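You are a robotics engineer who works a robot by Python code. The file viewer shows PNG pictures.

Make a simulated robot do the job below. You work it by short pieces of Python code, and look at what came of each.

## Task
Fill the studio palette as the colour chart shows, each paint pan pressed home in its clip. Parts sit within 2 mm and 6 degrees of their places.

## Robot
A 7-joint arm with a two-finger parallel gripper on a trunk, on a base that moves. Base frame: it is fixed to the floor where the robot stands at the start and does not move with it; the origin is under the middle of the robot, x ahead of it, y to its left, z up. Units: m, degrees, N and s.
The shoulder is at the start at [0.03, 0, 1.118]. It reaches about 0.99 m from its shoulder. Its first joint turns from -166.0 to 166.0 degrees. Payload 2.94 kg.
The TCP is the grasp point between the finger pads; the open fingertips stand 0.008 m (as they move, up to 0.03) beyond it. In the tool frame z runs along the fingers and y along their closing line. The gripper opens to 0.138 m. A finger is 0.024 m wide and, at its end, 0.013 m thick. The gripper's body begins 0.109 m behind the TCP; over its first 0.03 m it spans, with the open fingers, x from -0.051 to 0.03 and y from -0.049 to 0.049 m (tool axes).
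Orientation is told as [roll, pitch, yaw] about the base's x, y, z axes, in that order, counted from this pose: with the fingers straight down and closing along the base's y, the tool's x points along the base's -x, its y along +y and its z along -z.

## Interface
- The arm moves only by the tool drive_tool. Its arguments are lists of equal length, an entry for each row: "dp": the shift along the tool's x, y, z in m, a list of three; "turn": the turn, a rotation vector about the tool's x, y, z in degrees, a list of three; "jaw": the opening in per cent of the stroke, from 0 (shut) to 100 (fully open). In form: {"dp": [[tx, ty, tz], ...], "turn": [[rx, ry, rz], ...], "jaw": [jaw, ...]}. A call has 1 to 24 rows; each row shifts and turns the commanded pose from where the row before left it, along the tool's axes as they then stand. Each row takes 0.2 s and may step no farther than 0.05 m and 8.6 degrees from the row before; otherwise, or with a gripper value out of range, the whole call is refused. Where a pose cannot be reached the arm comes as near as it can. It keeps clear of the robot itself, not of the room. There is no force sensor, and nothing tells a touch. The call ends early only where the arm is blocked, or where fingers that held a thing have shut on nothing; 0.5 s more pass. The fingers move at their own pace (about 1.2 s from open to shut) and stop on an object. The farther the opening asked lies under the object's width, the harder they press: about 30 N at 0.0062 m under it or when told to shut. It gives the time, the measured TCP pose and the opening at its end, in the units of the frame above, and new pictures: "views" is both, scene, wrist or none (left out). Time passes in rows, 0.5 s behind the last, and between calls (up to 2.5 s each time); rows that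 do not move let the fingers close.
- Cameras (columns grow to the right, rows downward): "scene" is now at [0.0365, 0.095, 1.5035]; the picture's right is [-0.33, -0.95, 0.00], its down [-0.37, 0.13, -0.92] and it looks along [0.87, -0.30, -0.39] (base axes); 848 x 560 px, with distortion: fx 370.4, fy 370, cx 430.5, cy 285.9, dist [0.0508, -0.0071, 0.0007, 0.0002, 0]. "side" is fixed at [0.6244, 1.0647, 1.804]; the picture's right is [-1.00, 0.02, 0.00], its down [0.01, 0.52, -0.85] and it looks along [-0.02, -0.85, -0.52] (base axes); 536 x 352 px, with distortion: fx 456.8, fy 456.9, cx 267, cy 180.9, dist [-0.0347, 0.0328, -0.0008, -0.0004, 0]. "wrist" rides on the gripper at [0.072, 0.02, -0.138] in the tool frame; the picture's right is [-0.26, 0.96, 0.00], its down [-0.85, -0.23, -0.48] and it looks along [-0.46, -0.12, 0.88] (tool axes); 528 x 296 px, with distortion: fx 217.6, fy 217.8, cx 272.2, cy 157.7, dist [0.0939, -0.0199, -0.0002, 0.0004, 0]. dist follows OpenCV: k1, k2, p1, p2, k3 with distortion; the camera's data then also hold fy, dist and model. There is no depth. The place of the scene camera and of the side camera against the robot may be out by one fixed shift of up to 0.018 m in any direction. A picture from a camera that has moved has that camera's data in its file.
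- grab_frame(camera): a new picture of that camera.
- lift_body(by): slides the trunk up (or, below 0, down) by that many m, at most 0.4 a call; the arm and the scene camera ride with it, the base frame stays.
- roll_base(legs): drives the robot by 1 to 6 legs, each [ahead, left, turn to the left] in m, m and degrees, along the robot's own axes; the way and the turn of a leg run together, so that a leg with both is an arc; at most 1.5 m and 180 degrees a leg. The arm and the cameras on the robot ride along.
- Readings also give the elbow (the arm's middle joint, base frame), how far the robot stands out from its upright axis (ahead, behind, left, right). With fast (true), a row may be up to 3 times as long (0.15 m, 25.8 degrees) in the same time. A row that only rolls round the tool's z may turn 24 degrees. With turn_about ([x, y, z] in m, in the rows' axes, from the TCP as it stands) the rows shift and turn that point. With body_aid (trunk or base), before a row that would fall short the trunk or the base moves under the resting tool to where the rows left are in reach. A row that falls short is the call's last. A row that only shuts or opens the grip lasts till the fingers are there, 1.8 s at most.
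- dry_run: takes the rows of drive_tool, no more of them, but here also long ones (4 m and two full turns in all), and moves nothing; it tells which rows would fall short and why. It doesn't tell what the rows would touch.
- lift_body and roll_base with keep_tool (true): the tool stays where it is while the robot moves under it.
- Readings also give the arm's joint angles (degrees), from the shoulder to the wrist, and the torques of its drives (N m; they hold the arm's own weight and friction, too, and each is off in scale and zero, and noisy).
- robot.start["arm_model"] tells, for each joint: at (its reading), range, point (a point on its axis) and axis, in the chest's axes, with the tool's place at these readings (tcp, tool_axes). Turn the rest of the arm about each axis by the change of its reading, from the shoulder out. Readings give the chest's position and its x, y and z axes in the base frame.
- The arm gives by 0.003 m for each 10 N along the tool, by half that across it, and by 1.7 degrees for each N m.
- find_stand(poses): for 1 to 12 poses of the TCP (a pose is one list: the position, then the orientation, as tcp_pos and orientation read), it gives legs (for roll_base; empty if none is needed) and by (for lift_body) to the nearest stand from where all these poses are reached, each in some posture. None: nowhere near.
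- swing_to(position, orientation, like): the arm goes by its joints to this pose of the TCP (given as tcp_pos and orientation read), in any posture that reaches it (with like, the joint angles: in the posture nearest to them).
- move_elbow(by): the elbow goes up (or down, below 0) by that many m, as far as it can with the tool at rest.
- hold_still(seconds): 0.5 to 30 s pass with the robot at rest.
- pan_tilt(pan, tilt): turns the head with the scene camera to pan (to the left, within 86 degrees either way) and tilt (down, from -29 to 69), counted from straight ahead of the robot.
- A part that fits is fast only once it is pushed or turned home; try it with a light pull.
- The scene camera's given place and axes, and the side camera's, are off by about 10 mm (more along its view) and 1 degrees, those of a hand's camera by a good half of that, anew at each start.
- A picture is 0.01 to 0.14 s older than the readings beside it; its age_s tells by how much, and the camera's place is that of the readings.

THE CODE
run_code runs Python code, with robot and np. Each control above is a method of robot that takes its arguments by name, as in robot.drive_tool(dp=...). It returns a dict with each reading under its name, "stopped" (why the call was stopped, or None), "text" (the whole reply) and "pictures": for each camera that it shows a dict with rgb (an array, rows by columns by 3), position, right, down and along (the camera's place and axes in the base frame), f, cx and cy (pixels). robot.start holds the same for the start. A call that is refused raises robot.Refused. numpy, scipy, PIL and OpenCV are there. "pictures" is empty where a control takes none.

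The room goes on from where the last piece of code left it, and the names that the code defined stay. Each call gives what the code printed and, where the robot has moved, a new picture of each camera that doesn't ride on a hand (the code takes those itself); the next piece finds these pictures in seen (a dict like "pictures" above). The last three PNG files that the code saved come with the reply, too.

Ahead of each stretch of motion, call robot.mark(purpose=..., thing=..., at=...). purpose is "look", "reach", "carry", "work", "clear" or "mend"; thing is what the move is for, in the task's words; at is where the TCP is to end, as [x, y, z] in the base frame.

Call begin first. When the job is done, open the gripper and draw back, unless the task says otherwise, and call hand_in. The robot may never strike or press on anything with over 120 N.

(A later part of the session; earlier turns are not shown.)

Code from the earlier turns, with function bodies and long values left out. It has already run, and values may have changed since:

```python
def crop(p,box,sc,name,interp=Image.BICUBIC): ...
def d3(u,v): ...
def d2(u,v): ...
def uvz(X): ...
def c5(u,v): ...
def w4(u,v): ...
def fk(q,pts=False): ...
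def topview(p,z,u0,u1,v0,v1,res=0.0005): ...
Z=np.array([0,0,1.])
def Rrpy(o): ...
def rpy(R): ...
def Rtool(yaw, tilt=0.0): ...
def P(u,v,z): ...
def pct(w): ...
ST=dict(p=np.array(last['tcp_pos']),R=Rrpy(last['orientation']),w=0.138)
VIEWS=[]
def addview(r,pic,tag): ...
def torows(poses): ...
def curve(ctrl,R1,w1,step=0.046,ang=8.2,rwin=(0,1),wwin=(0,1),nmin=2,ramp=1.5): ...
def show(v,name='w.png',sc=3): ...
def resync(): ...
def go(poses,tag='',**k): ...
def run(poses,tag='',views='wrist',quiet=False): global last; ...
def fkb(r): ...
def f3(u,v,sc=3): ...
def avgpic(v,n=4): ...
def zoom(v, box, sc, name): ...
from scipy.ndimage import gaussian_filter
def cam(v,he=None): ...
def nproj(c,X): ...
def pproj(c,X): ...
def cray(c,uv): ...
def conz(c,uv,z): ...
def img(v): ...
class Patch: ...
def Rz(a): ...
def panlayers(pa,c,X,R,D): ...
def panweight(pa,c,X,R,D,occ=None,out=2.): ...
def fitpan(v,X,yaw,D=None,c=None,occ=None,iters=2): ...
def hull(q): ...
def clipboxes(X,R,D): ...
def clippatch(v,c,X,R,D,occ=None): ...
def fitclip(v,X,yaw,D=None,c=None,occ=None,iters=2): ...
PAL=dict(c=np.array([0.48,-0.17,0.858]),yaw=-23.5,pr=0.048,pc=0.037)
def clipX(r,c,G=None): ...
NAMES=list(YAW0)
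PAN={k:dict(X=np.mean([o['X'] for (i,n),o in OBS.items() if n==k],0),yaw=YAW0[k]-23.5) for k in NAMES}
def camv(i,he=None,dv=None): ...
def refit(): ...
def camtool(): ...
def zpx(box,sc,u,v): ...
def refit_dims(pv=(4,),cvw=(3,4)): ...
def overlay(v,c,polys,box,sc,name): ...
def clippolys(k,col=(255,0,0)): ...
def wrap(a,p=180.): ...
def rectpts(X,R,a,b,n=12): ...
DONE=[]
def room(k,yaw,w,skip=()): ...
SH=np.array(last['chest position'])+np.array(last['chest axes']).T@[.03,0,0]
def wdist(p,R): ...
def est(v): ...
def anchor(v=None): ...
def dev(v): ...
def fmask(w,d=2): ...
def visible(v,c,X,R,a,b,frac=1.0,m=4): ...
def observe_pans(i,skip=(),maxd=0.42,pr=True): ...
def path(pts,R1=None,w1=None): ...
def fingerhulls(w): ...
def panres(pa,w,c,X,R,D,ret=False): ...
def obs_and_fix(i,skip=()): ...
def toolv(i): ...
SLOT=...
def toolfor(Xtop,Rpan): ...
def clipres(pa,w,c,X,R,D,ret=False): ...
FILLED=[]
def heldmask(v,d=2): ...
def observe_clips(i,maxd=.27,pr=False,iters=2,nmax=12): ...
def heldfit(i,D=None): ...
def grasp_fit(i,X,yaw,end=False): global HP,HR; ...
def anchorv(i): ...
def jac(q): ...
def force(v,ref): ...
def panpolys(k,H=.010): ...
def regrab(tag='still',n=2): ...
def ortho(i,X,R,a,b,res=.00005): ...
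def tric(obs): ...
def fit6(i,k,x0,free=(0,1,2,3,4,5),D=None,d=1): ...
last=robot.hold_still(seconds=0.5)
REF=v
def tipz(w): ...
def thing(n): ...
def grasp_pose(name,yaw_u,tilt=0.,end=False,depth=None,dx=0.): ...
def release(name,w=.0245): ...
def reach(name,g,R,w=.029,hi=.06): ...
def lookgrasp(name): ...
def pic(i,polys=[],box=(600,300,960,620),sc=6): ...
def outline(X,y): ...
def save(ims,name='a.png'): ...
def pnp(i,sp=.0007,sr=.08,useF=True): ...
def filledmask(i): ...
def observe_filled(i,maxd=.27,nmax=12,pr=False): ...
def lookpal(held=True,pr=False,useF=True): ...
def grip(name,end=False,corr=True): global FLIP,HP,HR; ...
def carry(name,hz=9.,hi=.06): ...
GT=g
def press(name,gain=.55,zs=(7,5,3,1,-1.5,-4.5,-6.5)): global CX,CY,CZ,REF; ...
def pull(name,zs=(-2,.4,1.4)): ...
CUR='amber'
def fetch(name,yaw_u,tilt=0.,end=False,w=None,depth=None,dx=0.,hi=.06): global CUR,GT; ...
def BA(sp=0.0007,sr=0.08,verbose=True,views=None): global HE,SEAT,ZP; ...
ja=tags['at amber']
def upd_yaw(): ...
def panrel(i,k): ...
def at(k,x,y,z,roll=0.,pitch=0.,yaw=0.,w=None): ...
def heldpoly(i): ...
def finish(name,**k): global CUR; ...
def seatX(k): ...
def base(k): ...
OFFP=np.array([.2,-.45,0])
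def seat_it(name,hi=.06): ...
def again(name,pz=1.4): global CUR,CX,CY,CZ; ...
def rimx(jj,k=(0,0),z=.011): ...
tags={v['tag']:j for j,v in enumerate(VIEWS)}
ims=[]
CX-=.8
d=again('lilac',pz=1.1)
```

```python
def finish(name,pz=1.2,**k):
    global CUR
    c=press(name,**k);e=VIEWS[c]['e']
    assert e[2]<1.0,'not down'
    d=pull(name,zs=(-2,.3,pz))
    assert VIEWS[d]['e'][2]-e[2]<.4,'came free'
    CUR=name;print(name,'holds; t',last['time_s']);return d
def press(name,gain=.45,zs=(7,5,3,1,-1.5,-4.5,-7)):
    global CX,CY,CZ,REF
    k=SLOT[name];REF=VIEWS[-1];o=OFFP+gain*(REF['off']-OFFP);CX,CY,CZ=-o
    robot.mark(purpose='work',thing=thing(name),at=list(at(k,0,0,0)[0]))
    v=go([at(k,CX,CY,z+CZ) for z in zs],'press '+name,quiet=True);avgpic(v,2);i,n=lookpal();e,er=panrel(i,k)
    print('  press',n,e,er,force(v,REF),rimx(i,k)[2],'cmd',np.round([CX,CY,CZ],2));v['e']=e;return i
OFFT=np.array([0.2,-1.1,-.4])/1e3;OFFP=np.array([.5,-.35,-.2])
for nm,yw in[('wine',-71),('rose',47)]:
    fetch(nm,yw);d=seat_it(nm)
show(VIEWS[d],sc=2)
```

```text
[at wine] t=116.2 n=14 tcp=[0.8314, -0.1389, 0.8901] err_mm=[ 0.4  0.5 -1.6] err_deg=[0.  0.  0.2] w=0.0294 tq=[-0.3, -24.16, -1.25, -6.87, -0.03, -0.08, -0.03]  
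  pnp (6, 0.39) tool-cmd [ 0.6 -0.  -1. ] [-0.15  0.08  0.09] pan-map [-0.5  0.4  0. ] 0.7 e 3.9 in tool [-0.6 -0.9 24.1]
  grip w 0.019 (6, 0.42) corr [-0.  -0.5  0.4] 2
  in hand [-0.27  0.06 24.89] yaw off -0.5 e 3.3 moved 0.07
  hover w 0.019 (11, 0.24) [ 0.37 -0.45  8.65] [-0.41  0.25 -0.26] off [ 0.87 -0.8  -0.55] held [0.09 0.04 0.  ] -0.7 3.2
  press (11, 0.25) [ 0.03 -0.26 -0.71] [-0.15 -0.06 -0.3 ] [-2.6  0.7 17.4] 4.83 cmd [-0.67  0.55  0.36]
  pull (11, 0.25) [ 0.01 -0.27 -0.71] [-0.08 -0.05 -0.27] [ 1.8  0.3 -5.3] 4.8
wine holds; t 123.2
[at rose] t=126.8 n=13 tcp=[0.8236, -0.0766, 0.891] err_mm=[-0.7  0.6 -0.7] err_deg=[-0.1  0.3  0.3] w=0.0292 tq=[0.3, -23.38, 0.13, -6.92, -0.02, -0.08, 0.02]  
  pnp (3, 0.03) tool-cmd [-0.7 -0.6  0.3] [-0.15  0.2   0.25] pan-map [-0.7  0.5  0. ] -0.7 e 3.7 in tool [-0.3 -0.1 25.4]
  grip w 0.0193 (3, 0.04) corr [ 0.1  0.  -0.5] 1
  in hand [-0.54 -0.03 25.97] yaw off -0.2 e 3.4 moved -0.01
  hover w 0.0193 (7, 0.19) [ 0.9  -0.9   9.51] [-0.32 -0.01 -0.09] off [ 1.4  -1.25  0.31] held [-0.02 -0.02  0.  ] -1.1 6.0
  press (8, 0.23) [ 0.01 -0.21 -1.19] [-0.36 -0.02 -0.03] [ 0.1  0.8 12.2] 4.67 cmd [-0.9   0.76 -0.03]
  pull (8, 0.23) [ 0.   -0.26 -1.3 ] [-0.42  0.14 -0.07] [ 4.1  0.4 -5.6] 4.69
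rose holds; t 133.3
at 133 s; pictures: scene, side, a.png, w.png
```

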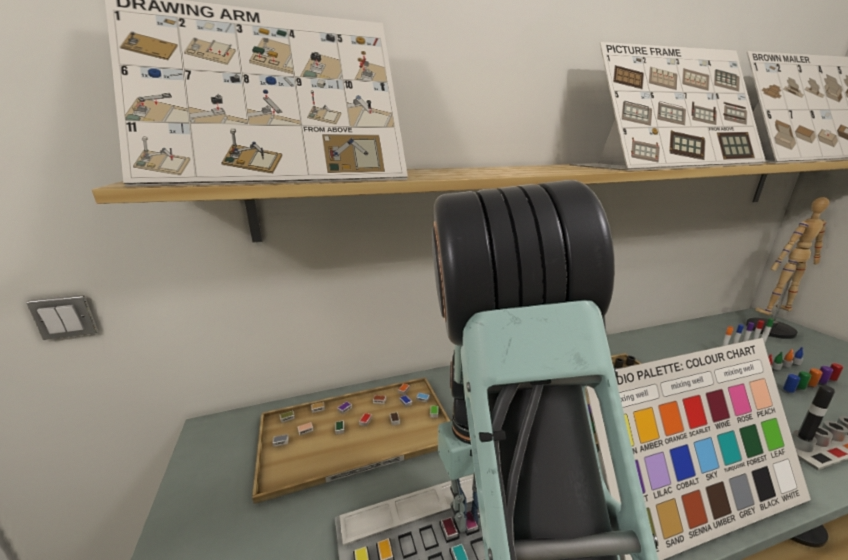

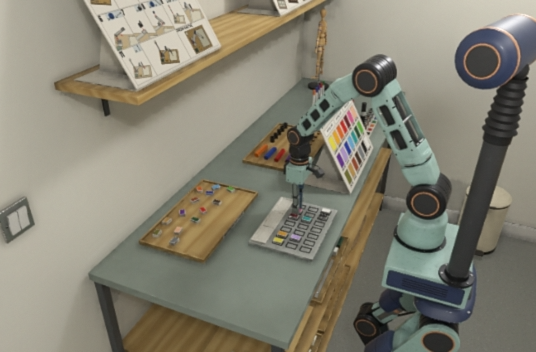

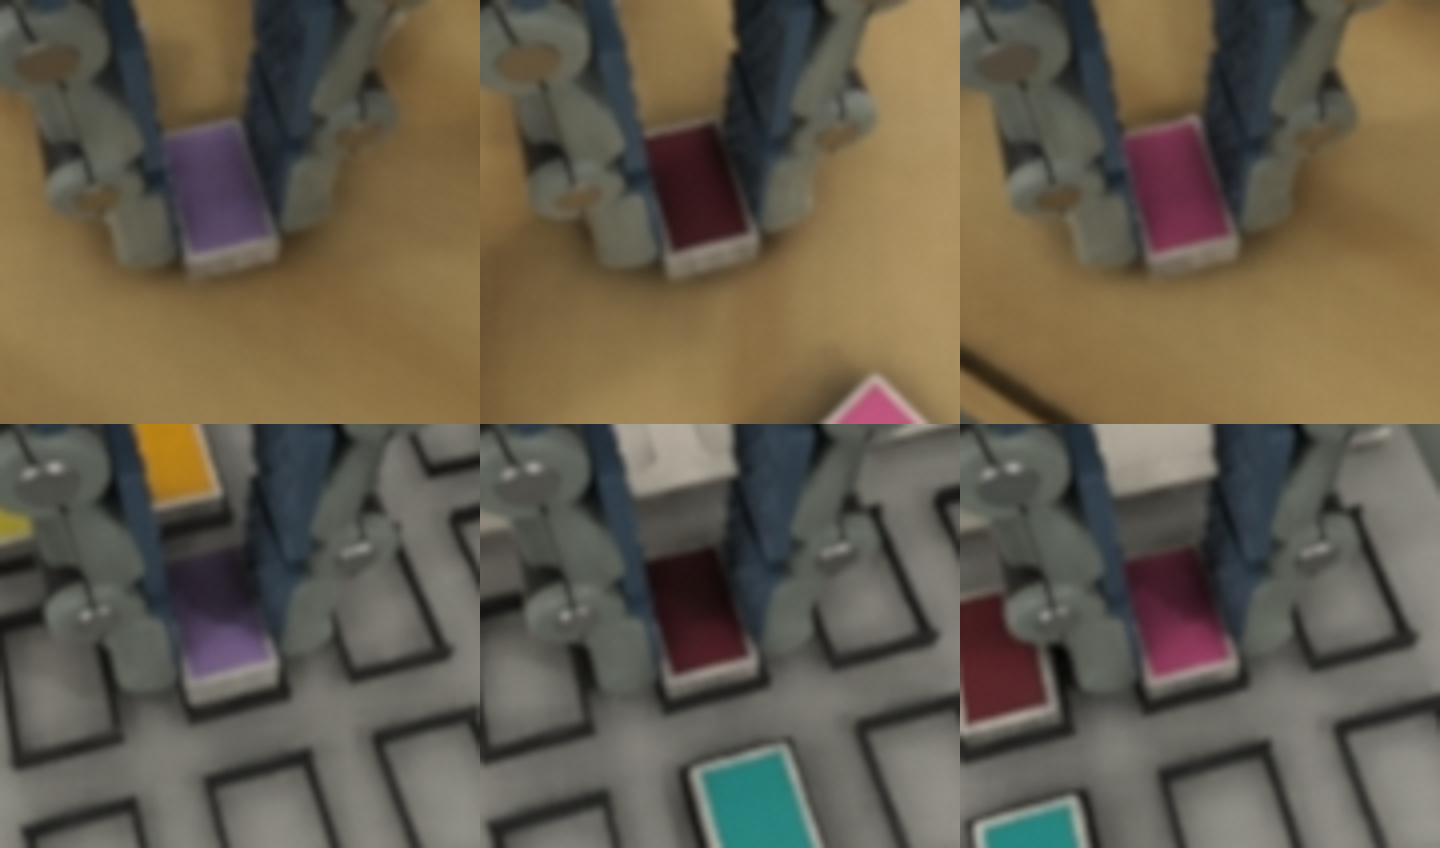

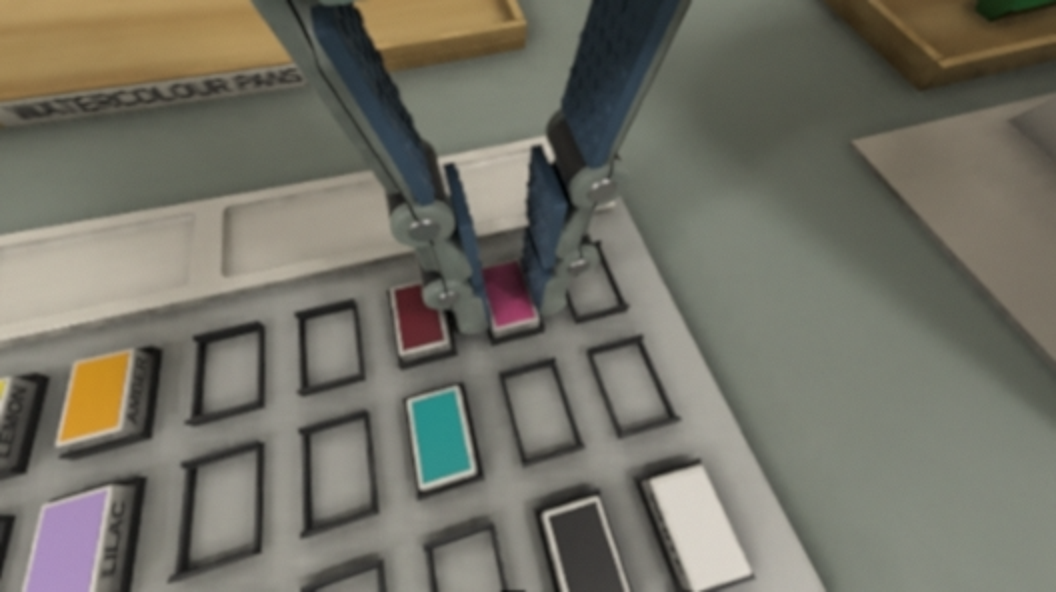

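```python
tags={v['tag']:j for j,v in enumerate(VIEWS)}
KEEP=[0,1,3,4,5,6,8,22,32,40]+[j for j in range(47,len(VIEWS)) if VIEWS[j]['tag'].startswith(('at ','hover'))]
BA(views=KEEP);upd_yaw()
def need(nm,yu,end,lim=.703):
    for t in range(0,50):
        g,R=grasp_pose(nm,yu,t,end,.006,.0003*t)
        if wdist(g,R)<lim: return t
for nm in NAMES:
    if nm in DONE: continue
    X=PAN[nm]['X'];rad=np.degrees(np.arctan2(*(X-SH)[[1,0]]));ys=[rad+wrap(PAN[nm]['yaw']+o-rad)+23.5 for o in(0,90)]
    print(nm,uvz(X)[0,:2],'side',round(ys[0],1),need(nm,ys[0],False),room(nm,ys[0]-23.5,.028)[:2],'end',round(ys[1],1),need(nm,ys[1],True),room(nm,ys[1]-23.5,.039))
c=camv(ja)
zoom(VIEWS[ja],(0,120,840,540),5,'a.png');show(VIEWS[tags['at black']],'b.png');show(VIEWS[tags['at wine']],'c.png')
```

```text
HE [-2.7077 -5.2842 -2.4705] [-0.207   0.3247  0.253 ] ZP 0.8666 PAL {'c': array([ 0.4789, -0.164 ,  0.8596]), 'yaw': -23.753956445292022, 'pr': 0.04672559301176586, 'pc': 0.037119548404370185} SEAT [-0.1223 -0.0536 11.2281]
0 start 31 rms 0.1 [-0.01 -1.37 -0.62] [ 0.04 -0.09  0.11]
1 stand 15 rms 0.09 [ 0.78 -0.43 -0.17] [-0.01 -0.08  0.05]
3 over palette 30 rms 0.12 [0.26 0.28 0.1 ] [-0.02 -0.03 -0.02]
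4 pre lemon 13 rms 0.11 [ 0.31 -0.2  -0.35] [-0.03  0.15 -0.05]
5 at lemon 5 rms 0.03 [ 0.34 -0.53 -0.21] [ 0.02 -0.03 -0.03]
6 at lemon 7 rms 0.05 [ 0.03 -0.14 -0.27] [-0.05  0.01  0.04]
8 hover lemon 10 rms 0.08 [-0.16  0.67  0.76] [ 0.05 -0.    0.03]
22 lean lemon 10 rms 0.1 [-1.66  0.67  1.33] [ 0.04  0.05 -0.  ]
32 clear and hover 11 rms 0.09 [0.09 0.93 0.77] [ 0.12 -0.03  0.05]
40 around 11 rms 0.08 [-0.67  0.92  0.3 ] [ 0.1  -0.02 -0.05]
47 at amber 6 rms 0.07 [ 0.17 -0.66 -0.18] [-0.    0.03 -0.07]
49 hover amber 12 rms 0.09 [-1.1  -0.15  1.16] [ 0.02  0.   -0.02]
53 at black 5 rms 0.08 [-1.18 -0.67 -0.39] [-0.02  0.    0.01]
55 hover black 9 rms 0.15 [ 1.68  0.02 -0.94] [0.05 0.07 0.07]
59 at white 9 rms 0.06 [-0.4  -0.26  0.55] [-0.07 -0.05  0.05]
61 hover white 7 rms 0.08 [-0.06 -0.01 -1.36] [0.03 0.08 0.03]
65 at turq 5 rms 0.06 [-0.59  0.01  0.27] [0.   0.03 0.02]
67 hover turq 13 rms 0.15 [ 0.53 -0.23 -0.12] [-0.07  0.15  0.03]
71 at lilac 6 rms 0.1 [-0.52 -1.22 -0.02] [-0.03 -0.08 -0.07]
73 hover lilac 10 rms 0.14 [ 0.61 -0.27 -0.49] [ 0.04  0.02 -0.01]
81 at wine 6 rms 0.06 [0.56 0.37 0.77] [-0.04 -0.04 -0.03]
83 hover wine 11 rms 0.18 [ 1.29  0.53 -0.16] [ 0.03 -0.   -0.04]
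87 at rose 3 rms 0.04 [ 0.4   0.52 -0.38] [ 0.04 -0.02 -0.01]
89 hover rose 7 rms 0.13 [-0.88  1.06 -0.06] [ 0.04  0.02 -0.07]
olive [0.9371 0.2683] side 99.2 None (np.float64(25.4), 'peach') end 9.2 26 (np.float64(21.9), 'sand', (array([0.92 , 0.233]), array([0.954, 0.303])))
sand [0.9455 0.1971] side 90.9 None (np.float64(26.3), 'peach') end 0.9 25 (np.float64(17.0), 'violet', (array([0.933, 0.163]), array([0.958, 0.231])))
violet [0.9215 0.1344] side -57.3 None (np.float64(22.4), 'sand') end 32.7 22 (np.float64(20.4), 'forest', (array([0.893, 0.1  ]), array([0.95 , 0.169])))
sienna [0.9232 0.0462] side 63.6 None (np.float64(30.1), 'orange') end -26.4 21 (np.float64(17.8), 'cobalt', (array([0.898, 0.011]), array([0.949, 0.082])))
orange [ 0.9425 -0.0241] side -44.6 33 (np.float64(12.1), 'cobalt') end 45.4 None (np.float64(1.9), 'cobalt', (array([ 0.91 , -0.056]), array([0.975, 0.008])))
cobalt [ 0.8947 -0.0161] side 16.2 16 (np.float64(0.3), 'sky') end -73.8 None (np.float64(0.3), 'orange', (array([ 0.859, -0.037]), array([0.93 , 0.005])))
sky [ 0.8927 -0.0616] side 53.9 None (np.float64(8.2), 'cobalt') end -36.1 17 (np.float64(3.7), 'cobalt', (array([ 0.863, -0.096]), array([ 0.922, -0.027])))
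grey [0.8622 0.2808] side 86.0 None (np.float64(22.3), 'peach') end -4.0 12 (np.float64(4.3), 'peach', (array([0.848, 0.247]), array([0.876, 0.315])))
peach [0.88   0.2283] side 98.9 None (np.float64(25.4), 'olive') end 8.9 12 (np.float64(4.3), 'grey', (array([0.863, 0.193]), array([0.897, 0.263])))
forest [0.8575 0.1536] side -5.8 6 (np.float64(16.3), 'scarlet') end 84.2 None (np.float64(15.4), 'violet', (array([0.823, 0.138]), array([0.892, 0.169])))
scarlet [0.8624 0.0926] side -36.8 8 (np.float64(20.5), 'forest') end 53.2 11 (np.float64(23.2), 'forest', (array([0.828, 0.063]), array([0.896, 0.122])))
umber [0.842  0.0261] side -2.4 3 (np.float64(26.2), 'scarlet') end -92.4 None (np.float64(23.6), 'cobalt', (array([0.808, 0.013]), array([0.876, 0.039])))
leaf [ 0.8339 -0.0715] side -21.5 4 (np.float64(26.1), 'sky') end 68.5 None (np.float64(8.1), 'sky', (array([ 0.798, -0.095]), array([ 0.869, -0.048])))
at 133 s; pictures: a.png, b.png, c.png
```

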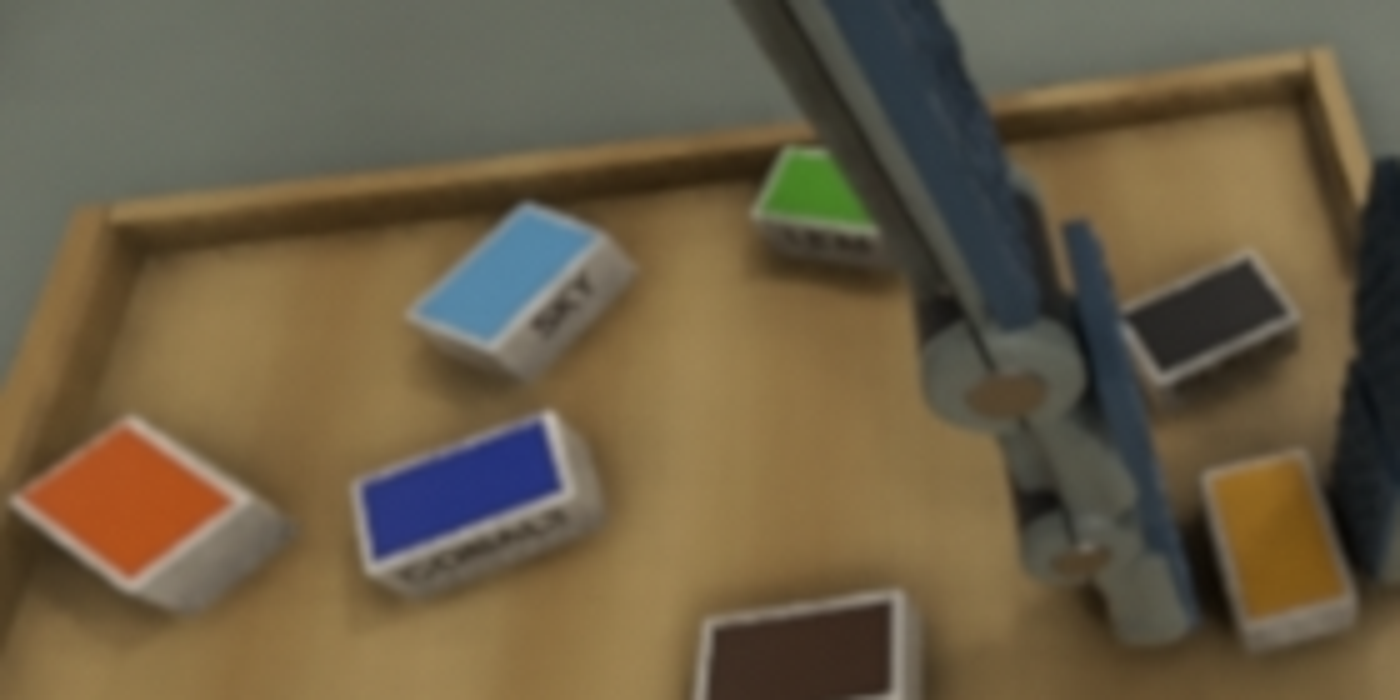

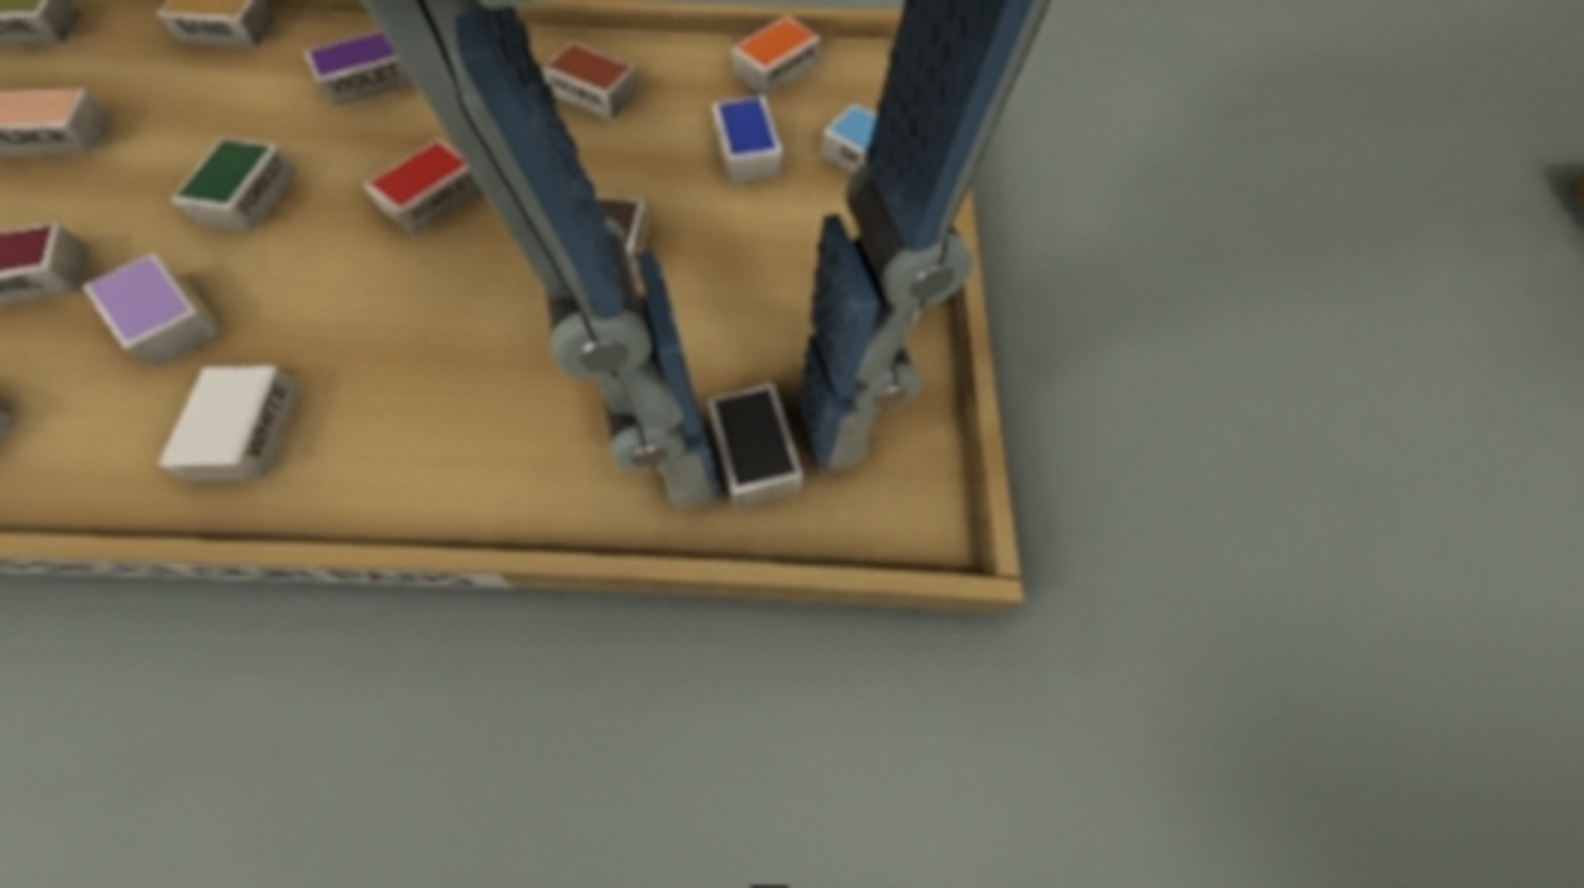

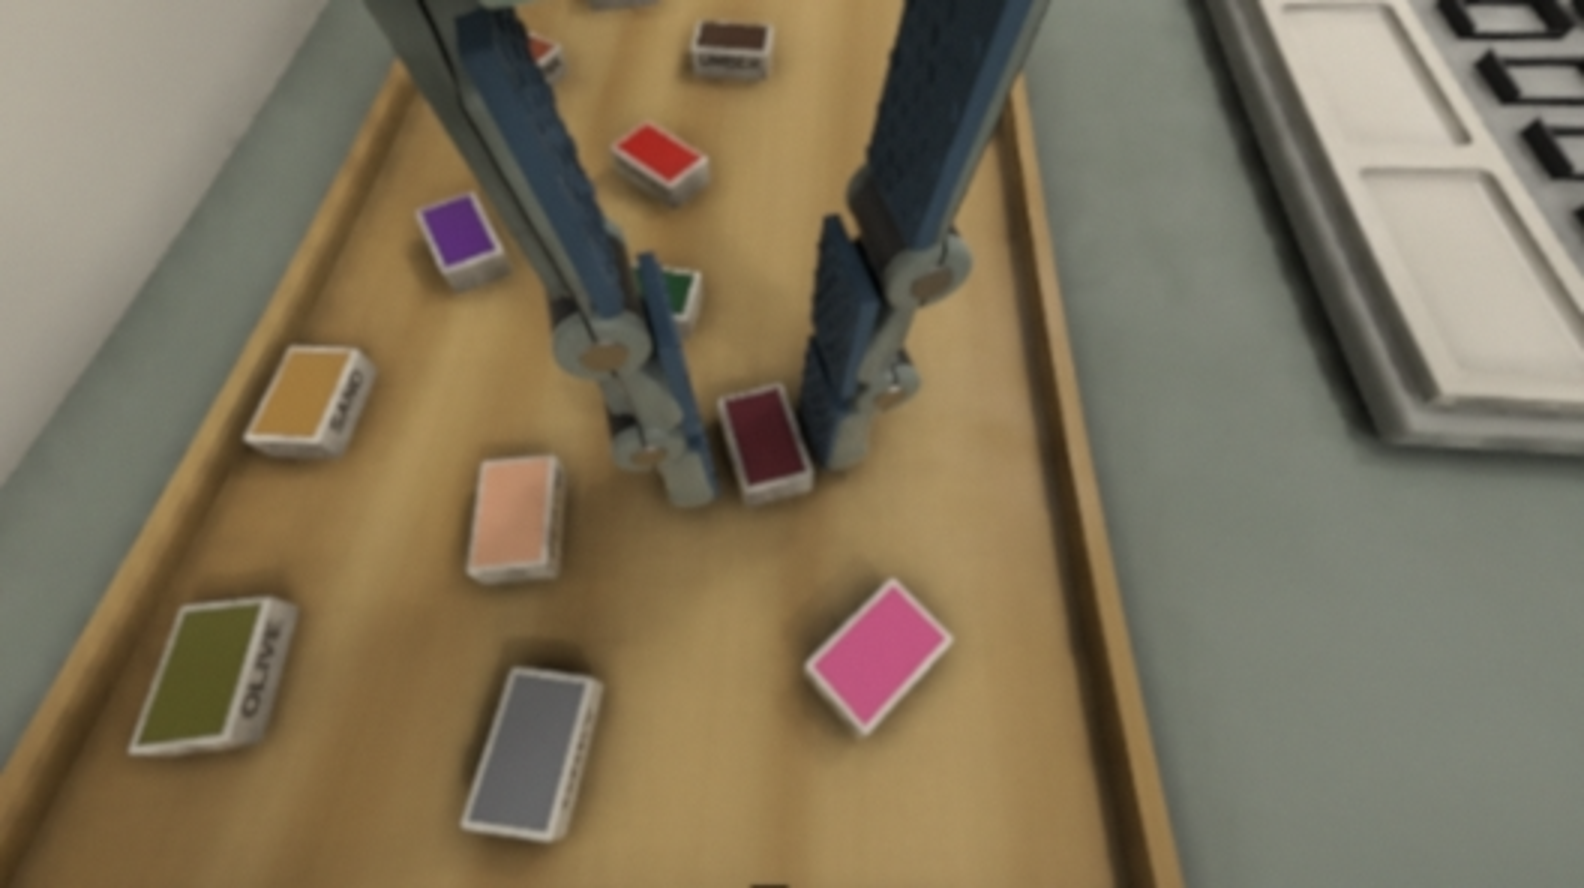

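```python
jb,jw=tags['at black'],tags['at wine']
X,e=tric([(ja,f3(798,148)),(5,f3(1103,120)),(4,f3(1021,238)),(jb,f3(1025,599))]);print(uvz(X),e);ZR=X[2]
print('right inner',uvz(conz(camv(jb),[f3(998,573),f3(962,290)],ZR)),uvz(conz(camv(ja),[f3(68,254),f3(785,163)],ZR)))
print('far inner',uvz(conz(camv(ja),[f3(64,254),f3(12,420)],ZR)),uvz(conz(camv(jw),[f3(0,852),f3(215,440),f3(400,100)],ZR)))
def fetch_t(nm,yu,t):
    s_=np.sin(np.radians(t));return fetch(nm,yu,t,depth=.0052+min(.002,.009*s_),dx=min(.005,.0002*t))
for nm,yu,t in[('umber',-2,4),('forest',-6,7),('scarlet',-37,9)]:
    fetch_t(nm,yu,t);d=seat_it(nm)
show(VIEWS[d],sc=2)
```

```text
[[ 0.7302 -0.096   0.8641]] [0.6, 0.1, 0.3, 0.7]
right inner [[ 0.7367 -0.0907  0.8641]
 [ 0.8262 -0.0892  0.8641]] [[ 0.9632 -0.0892  0.8641]
 [ 0.7363 -0.0887  0.8641]]
far inner [[ 0.9643 -0.0894  0.8641]
 [ 0.9613 -0.0293  0.8641]] [[0.9606 0.3019 0.8641]
 [0.964  0.2117 0.8641]
 [0.9613 0.0708 0.8641]]
[at umber] t=136.8 n=12 tcp=[0.7805, -0.3098, 0.8911] err_mm=[-0.7  0.4 -0.8] err_deg=[-0.2  0.1 -0.2] w=0.029 tq=[-0.49, -24.07, -0.32, -7.29, -0.06, -0.25, -0.01]  
  pnp (5, 0.06) tool-cmd [-1.1 -0.7  0.1] [-0.14  0.05 -0.18] pan-map [-0.  -0.1  0. ] -0.2 e 4.6 in tool [-0.9  0.2 25.5]
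  grip w 0.0191 (5, 0.07) corr [ 0.9 -0.4 -0.4] 2
  in hand [ 0.08  0.16 25.11] yaw off -0.4 e 2.8 moved 0.03
  hover w 0.0191 (8, 0.13) [-0.11 -0.9   8.19] [-0.3   0.06 -0.23] off [ 0.39 -1.25 -1.01] held [-0.04  0.13  0.  ] -0.4 3.7
  press (8, 0.13) [-0.2  -0.18  0.14] [-0.14 -0.01 -0.27] [-2.5 -0.1 18.1] 5.05 cmd [-0.45  0.76  0.56]
  pull (8, 0.12) [-0.07  0.66  1.99] [-0.33  0.08 -0.25] [-0.  -0.8 -0.7] 6.05
Traceback (most recent call last):
  File "code79", line 9, in <module>
    fetch_t(nm,yu,t);d=seat_it(nm)
                       ~~~~~~~^^^^
  File "code73", line 8, in seat_it
    d=finish(name,zs=(7,5,3,1,-1.5,-4.5,-7));SHOTS[-1]=np.vstack([pic(a,sc=4),pic(d,sc=4)]);save(SHOTS[-3:]);return d
  File "code77", line 7, in finish
    assert VIEWS[d]['e'][2]-e[2]<.4,'came free'
           ^^^^^^^^^^^^^^^^^^^^^^^^
AssertionError: came free
at 144 s; pictures: scene, side, a.png
```

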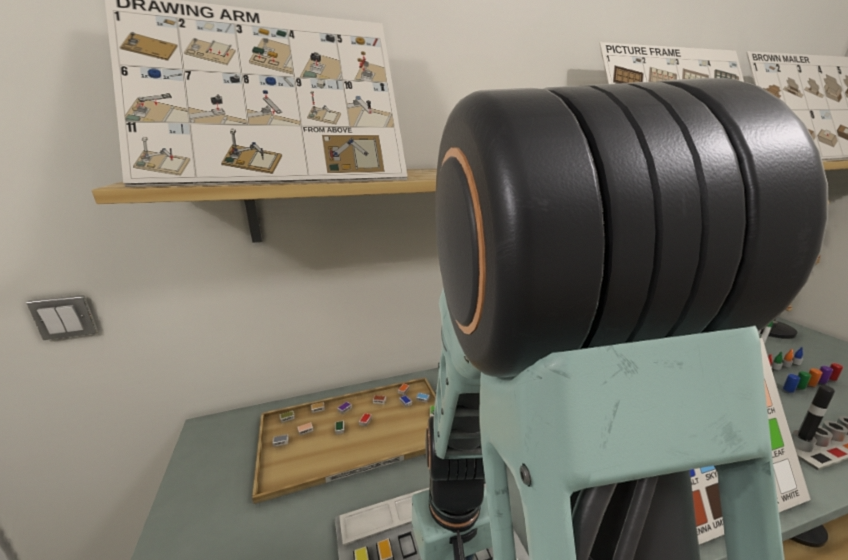

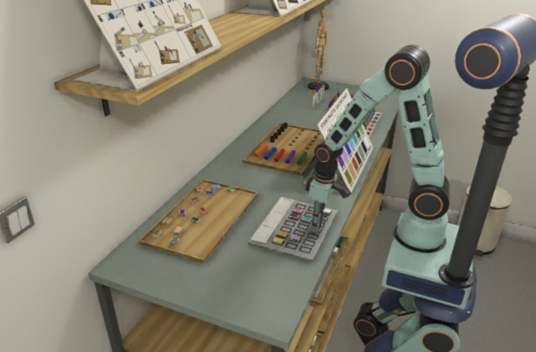

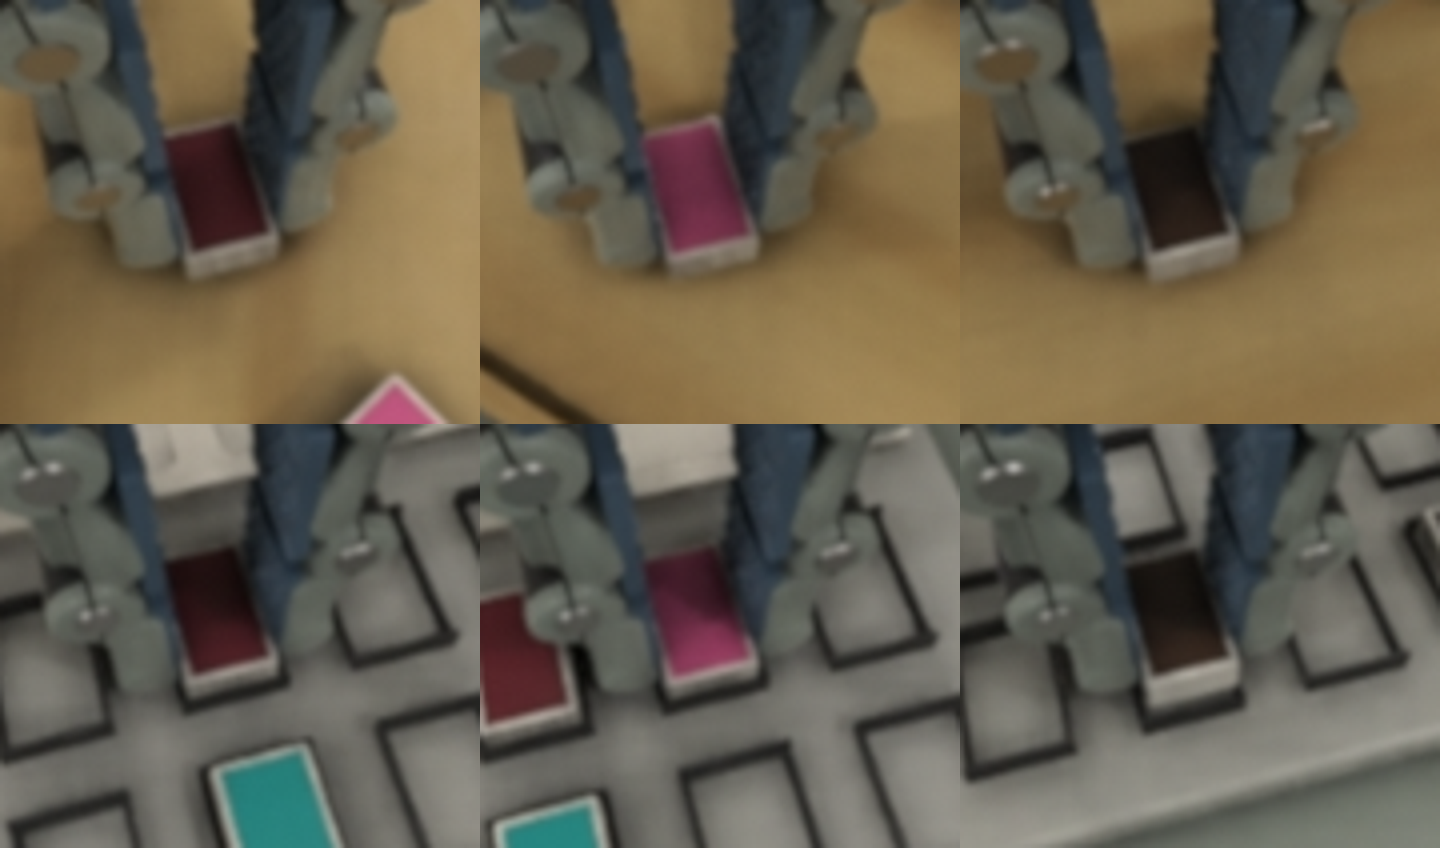

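```python
def pull(name,zs=(-2,.3,1.3)):
    k=SLOT[name];z0=VIEWS[-1]['e'][2]
    v=go([at(k,CX,CY,z+z0) for z in zs],'pull '+name,quiet=True);avgpic(v,2);i,n=lookpal();e,er=panrel(i,k)
    print('  pull',n,e,er,force(v,REF),rimx(i,k)[2]);v['e']=e;return i
d=again('umber',pz=1.05);save([pic(d)]);print(VIEWS[d]['tq'],VIEWS[d]['q'])
```

```text
re-press (8, 0.14) [-0.2  -0.21  0.14] [-0.11 -0.1  -0.25] [-3.9  0.2 21.6] [-0.75  0.29  0.09]
  pull (8, 0.13) [-0.21 -0.22  0.15] [-0.12 -0.05 -0.2 ] [ 1.1 -1.1 -5.5] 5.09
umber holds; t 147.0
[ -0.64 -11.15   0.11  -4.96  -0.07   0.04   0.08] [ -2.8  13.5 -12.1 139.2   7.7  23.6 -15.7]
at 147 s; pictures: scene, side, a.png
```

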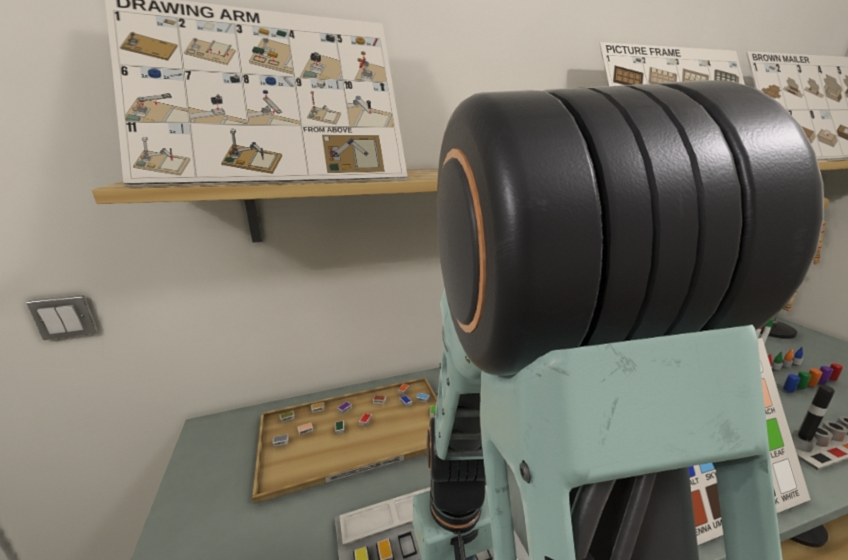

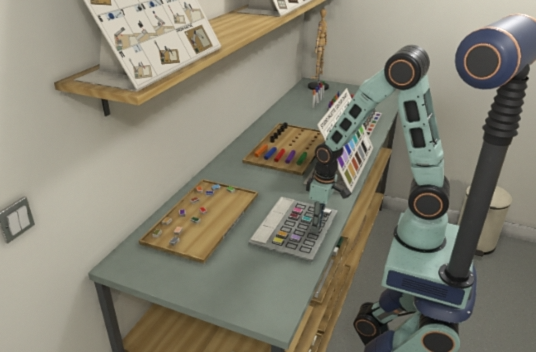

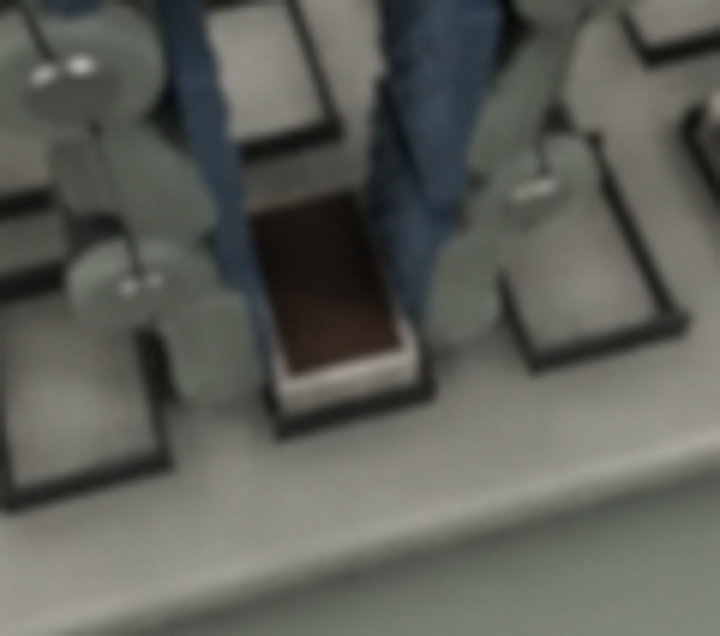

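```python
OFFP=np.array([.6,-.5,-.2]);OFFT=np.array([-.3,-.8,-.2])/1e3
def press(name,gain=.35,zs=(7,5,3,1,-1.5,-4.5,-7)):
    global CX,CY,CZ,REF
    k=SLOT[name];REF=VIEWS[-1];o=OFFP+gain*(REF['off']-OFFP);CX,CY,CZ=-o;CY-=.15
    robot.mark(purpose='work',thing=thing(name),at=list(at(k,0,0,0)[0]))
    v=go([at(k,CX,CY,z+CZ) for z in zs],'press '+name,quiet=True);avgpic(v,2);i,n=lookpal();e,er=panrel(i,k)
    print('  press',n,e,er,force(v,REF),rimx(i,k)[2],'cmd',np.round([CX,CY,CZ],2));v['e']=e;return i
for nm,yu,t in[('forest',-6,7),('scarlet',-37,9)]:
    fetch_t(nm,yu,t);d=seat_it(nm)
show(VIEWS[d],sc=2)
```

```text
[at forest] t=150.8 n=14 tcp=[0.8469, -0.2013, 0.8902] err_mm=[ 0.9 -2.2 -1.5] err_deg=[-0.3  0.1 -0.1] w=0.0296 tq=[-0.26, -24.01, -0.39, -7.49, -0.07, -0.35, 0.01]  
  pnp (7, 0.07) tool-cmd [ 0.9 -2.7 -1.2] [-0.46  0.06 -0.05] pan-map [0.1 0.1 0. ] -0.1 e 3.7 in tool [ 2.6  1.4 23.7]
  grip w 0.0188 (6, 0.09) corr [-1.2  0.7  0.7] 2
  in hand [ 0.8   0.17 24.75] yaw off 0.1 e 2.8 moved -0.36
  hover w 0.0188 (10, 0.11) [-0.26 -1.22  8.99] [-0.42  0.04 -0.21] off [ 0.34 -1.72 -0.21] held [0.02 0.12 0.  ] -0.2 4.9
  press (10, 0.12) [ 0.03 -0.16 -0.18] [-0.02 -0.05 -0.13] [-2.   3.1 19.9] 5.22 cmd [-0.51  0.78  0.2 ]
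  pull (10, 0.13) [-0.24 -0.15  0.19] [-0.47 -0.13 -0.16] [ 1.6 -1.   0.4] 5.09
forest holds; t 157.0
[at scarlet] t=160.8 n=14 tcp=[0.8277, -0.2549, 0.8894] err_mm=[ 1.   0.7 -2.3] err_deg=[-0.2  0.1 -0. ] w=0.0288 tq=[-0.34, -24.11, -1.04, -7.05, -0.15, -0.43, 0.04]  
  pnp (4, 0.11) tool-cmd [ 0.3 -0.5 -1.1] [-0.28  0.17 -0.15] pan-map [-0.1  0.1  0. ] 0.6 e 4.5 in tool [ 1.1 -0.5 24.1]
  grip w 0.0191 (4, 0.11) corr [-0.1  0.1  0.6] 2
  in hand [ 1.24  0.15 25.07] yaw off -0.4 e 4.0 moved 0.34
  hover w 0.0191 (12, 0.11) [-0.33 -0.2   8.24] [-0.18 -0.11 -0.06] off [ 0.27 -0.7  -0.96] held [-0.07  0.07  0.  ] -0.6 5.0
  press (12, 0.11) [ 0.29 -0.19 -0.13] [-0.06 -0.19 -0.05] [-3.3  0.1 18.5] 5.37 cmd [-0.48  0.42  0.47]
  pull (12, 0.12) [ 0.27 -0.19  0.06] [-0.16 -0.13 -0.07] [ 1.7 -0.3 -4.6] 5.49
scarlet holds; t 167.1
at 167 s; pictures: scene, side, a.png, w.png
```

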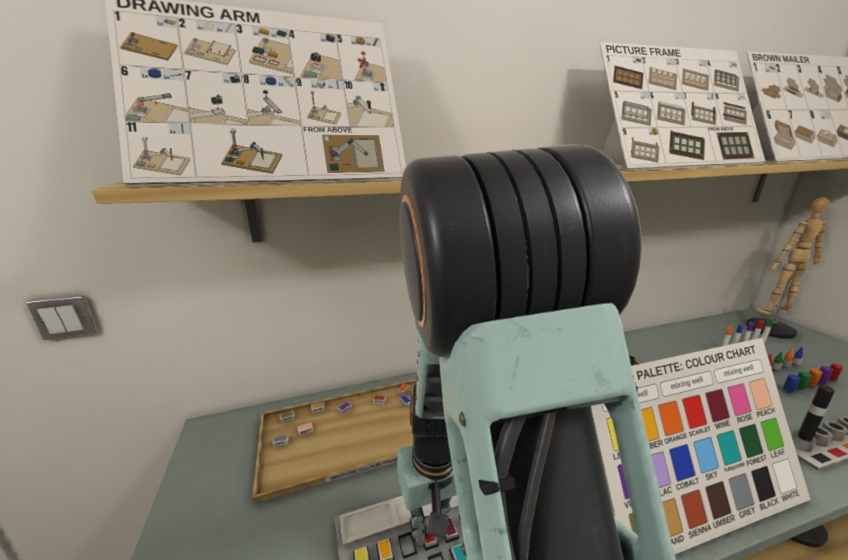

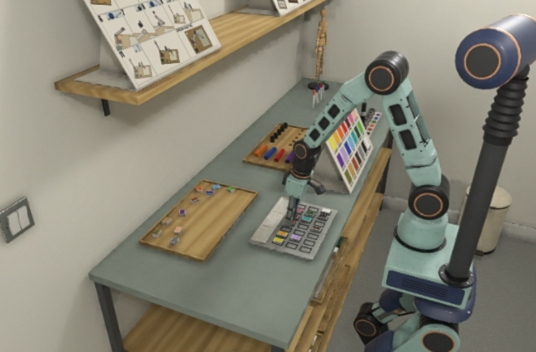

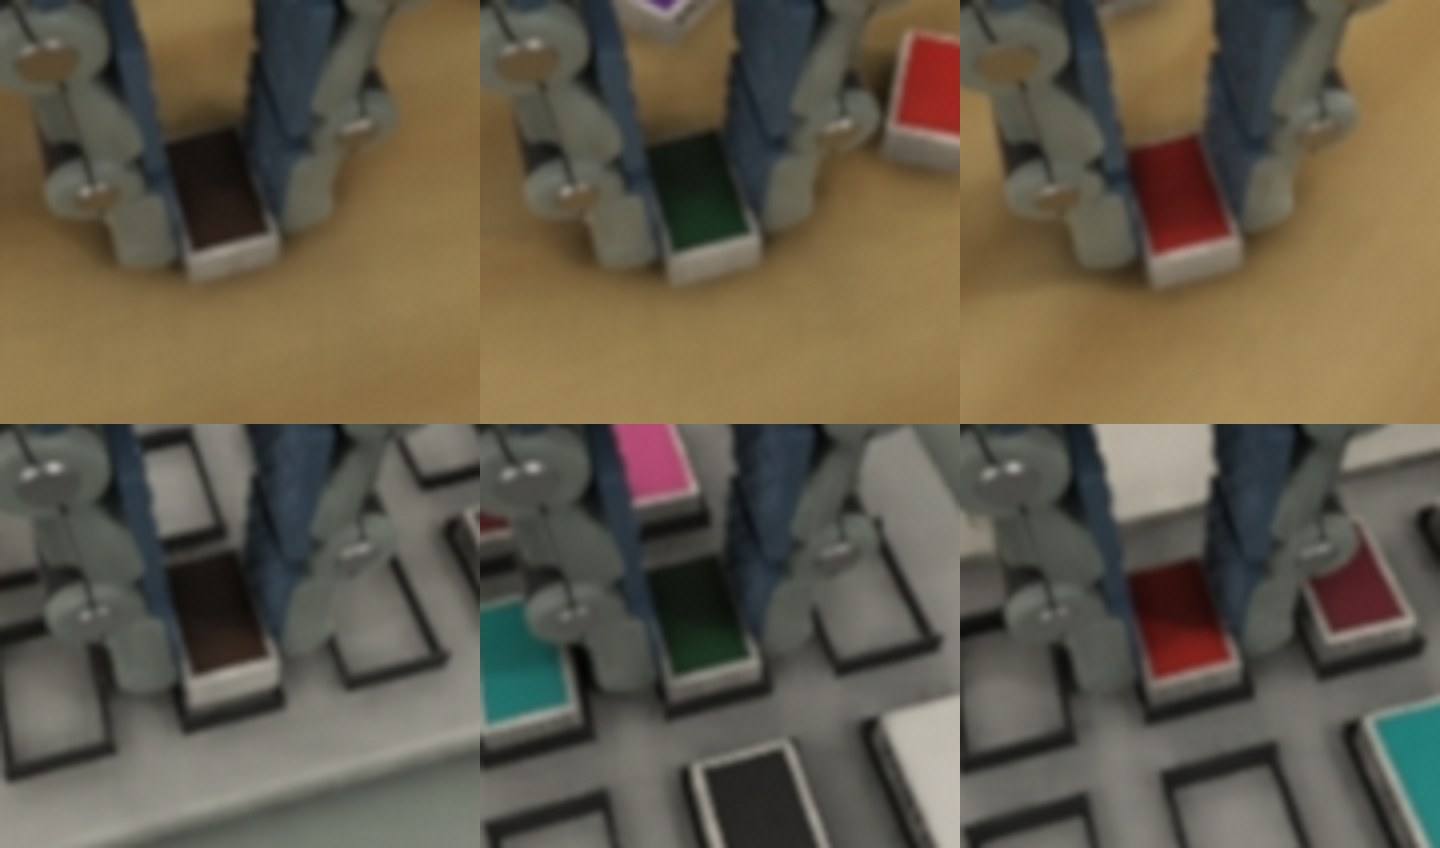

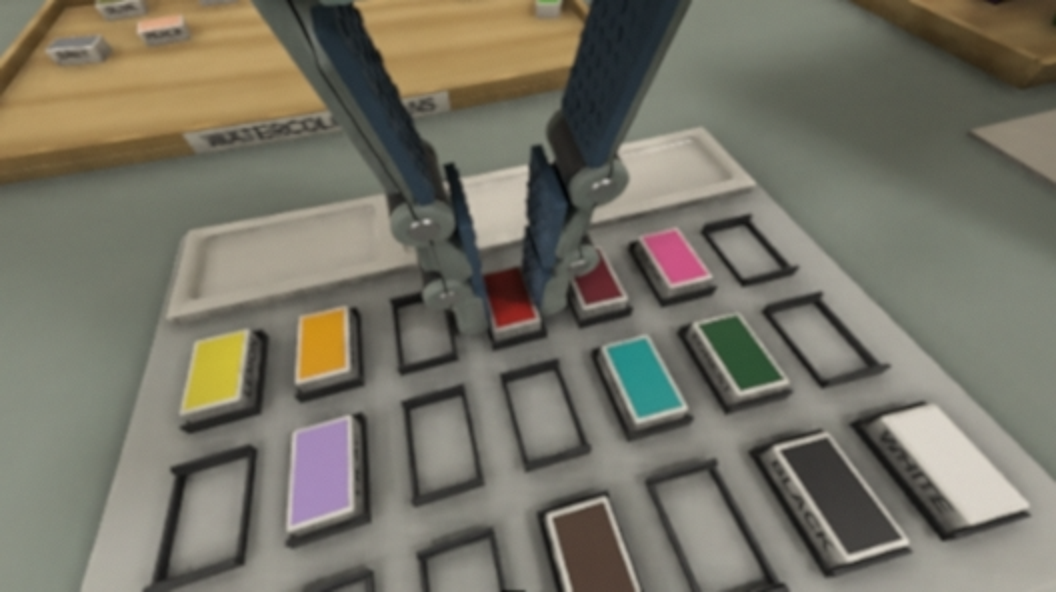

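```python
def fetch(name,yaw_u,tilt=0.,end=False,w=None,depth=None,dx=0.,dy=0.,hi=.06):
    global GT,CUR
    GT,R=grasp_pose(name,yaw_u,tilt,end,depth,dx);GT=GT+dy*R[:,1]
    if CUR:
        release(CUR,.0245 if ST['w']<.02 else .0335);FILLED.append(SLOT[CUR]);CUR=None
    return reach(name,GT,R,w or(.039 if end else .029),hi)
OFFT=np.array([0,-1.0,-.7])/1e3
i,b=fetch('leaf',-21,6,w=.027,depth=.0031,dy=.001)
save([pic(i,outline(b[0],b[1]),sc=9)]);show(VIEWS[i],sc=2)
```

```text
[at leaf] t=170.4 n=12 tcp=[0.7332, -0.394, 0.8956] err_mm=[-1.5  0.2  0.3] err_deg=[-0.2 -0.1  0.1] w=0.0267 tq=[-0.3, -23.6, -0.94, -6.99, -0.09, -0.44, 0.04]  
  pnp (2, 0.01) tool-cmd [-2.2 -1.2  0.4] [-0.11 -0.02  0.11] pan-map [0.3 0.  0. ] -0.1 e 4.8 in tool [-1.6  1.  29.4]
at 170 s; pictures: scene, side, a.png, w.png
```

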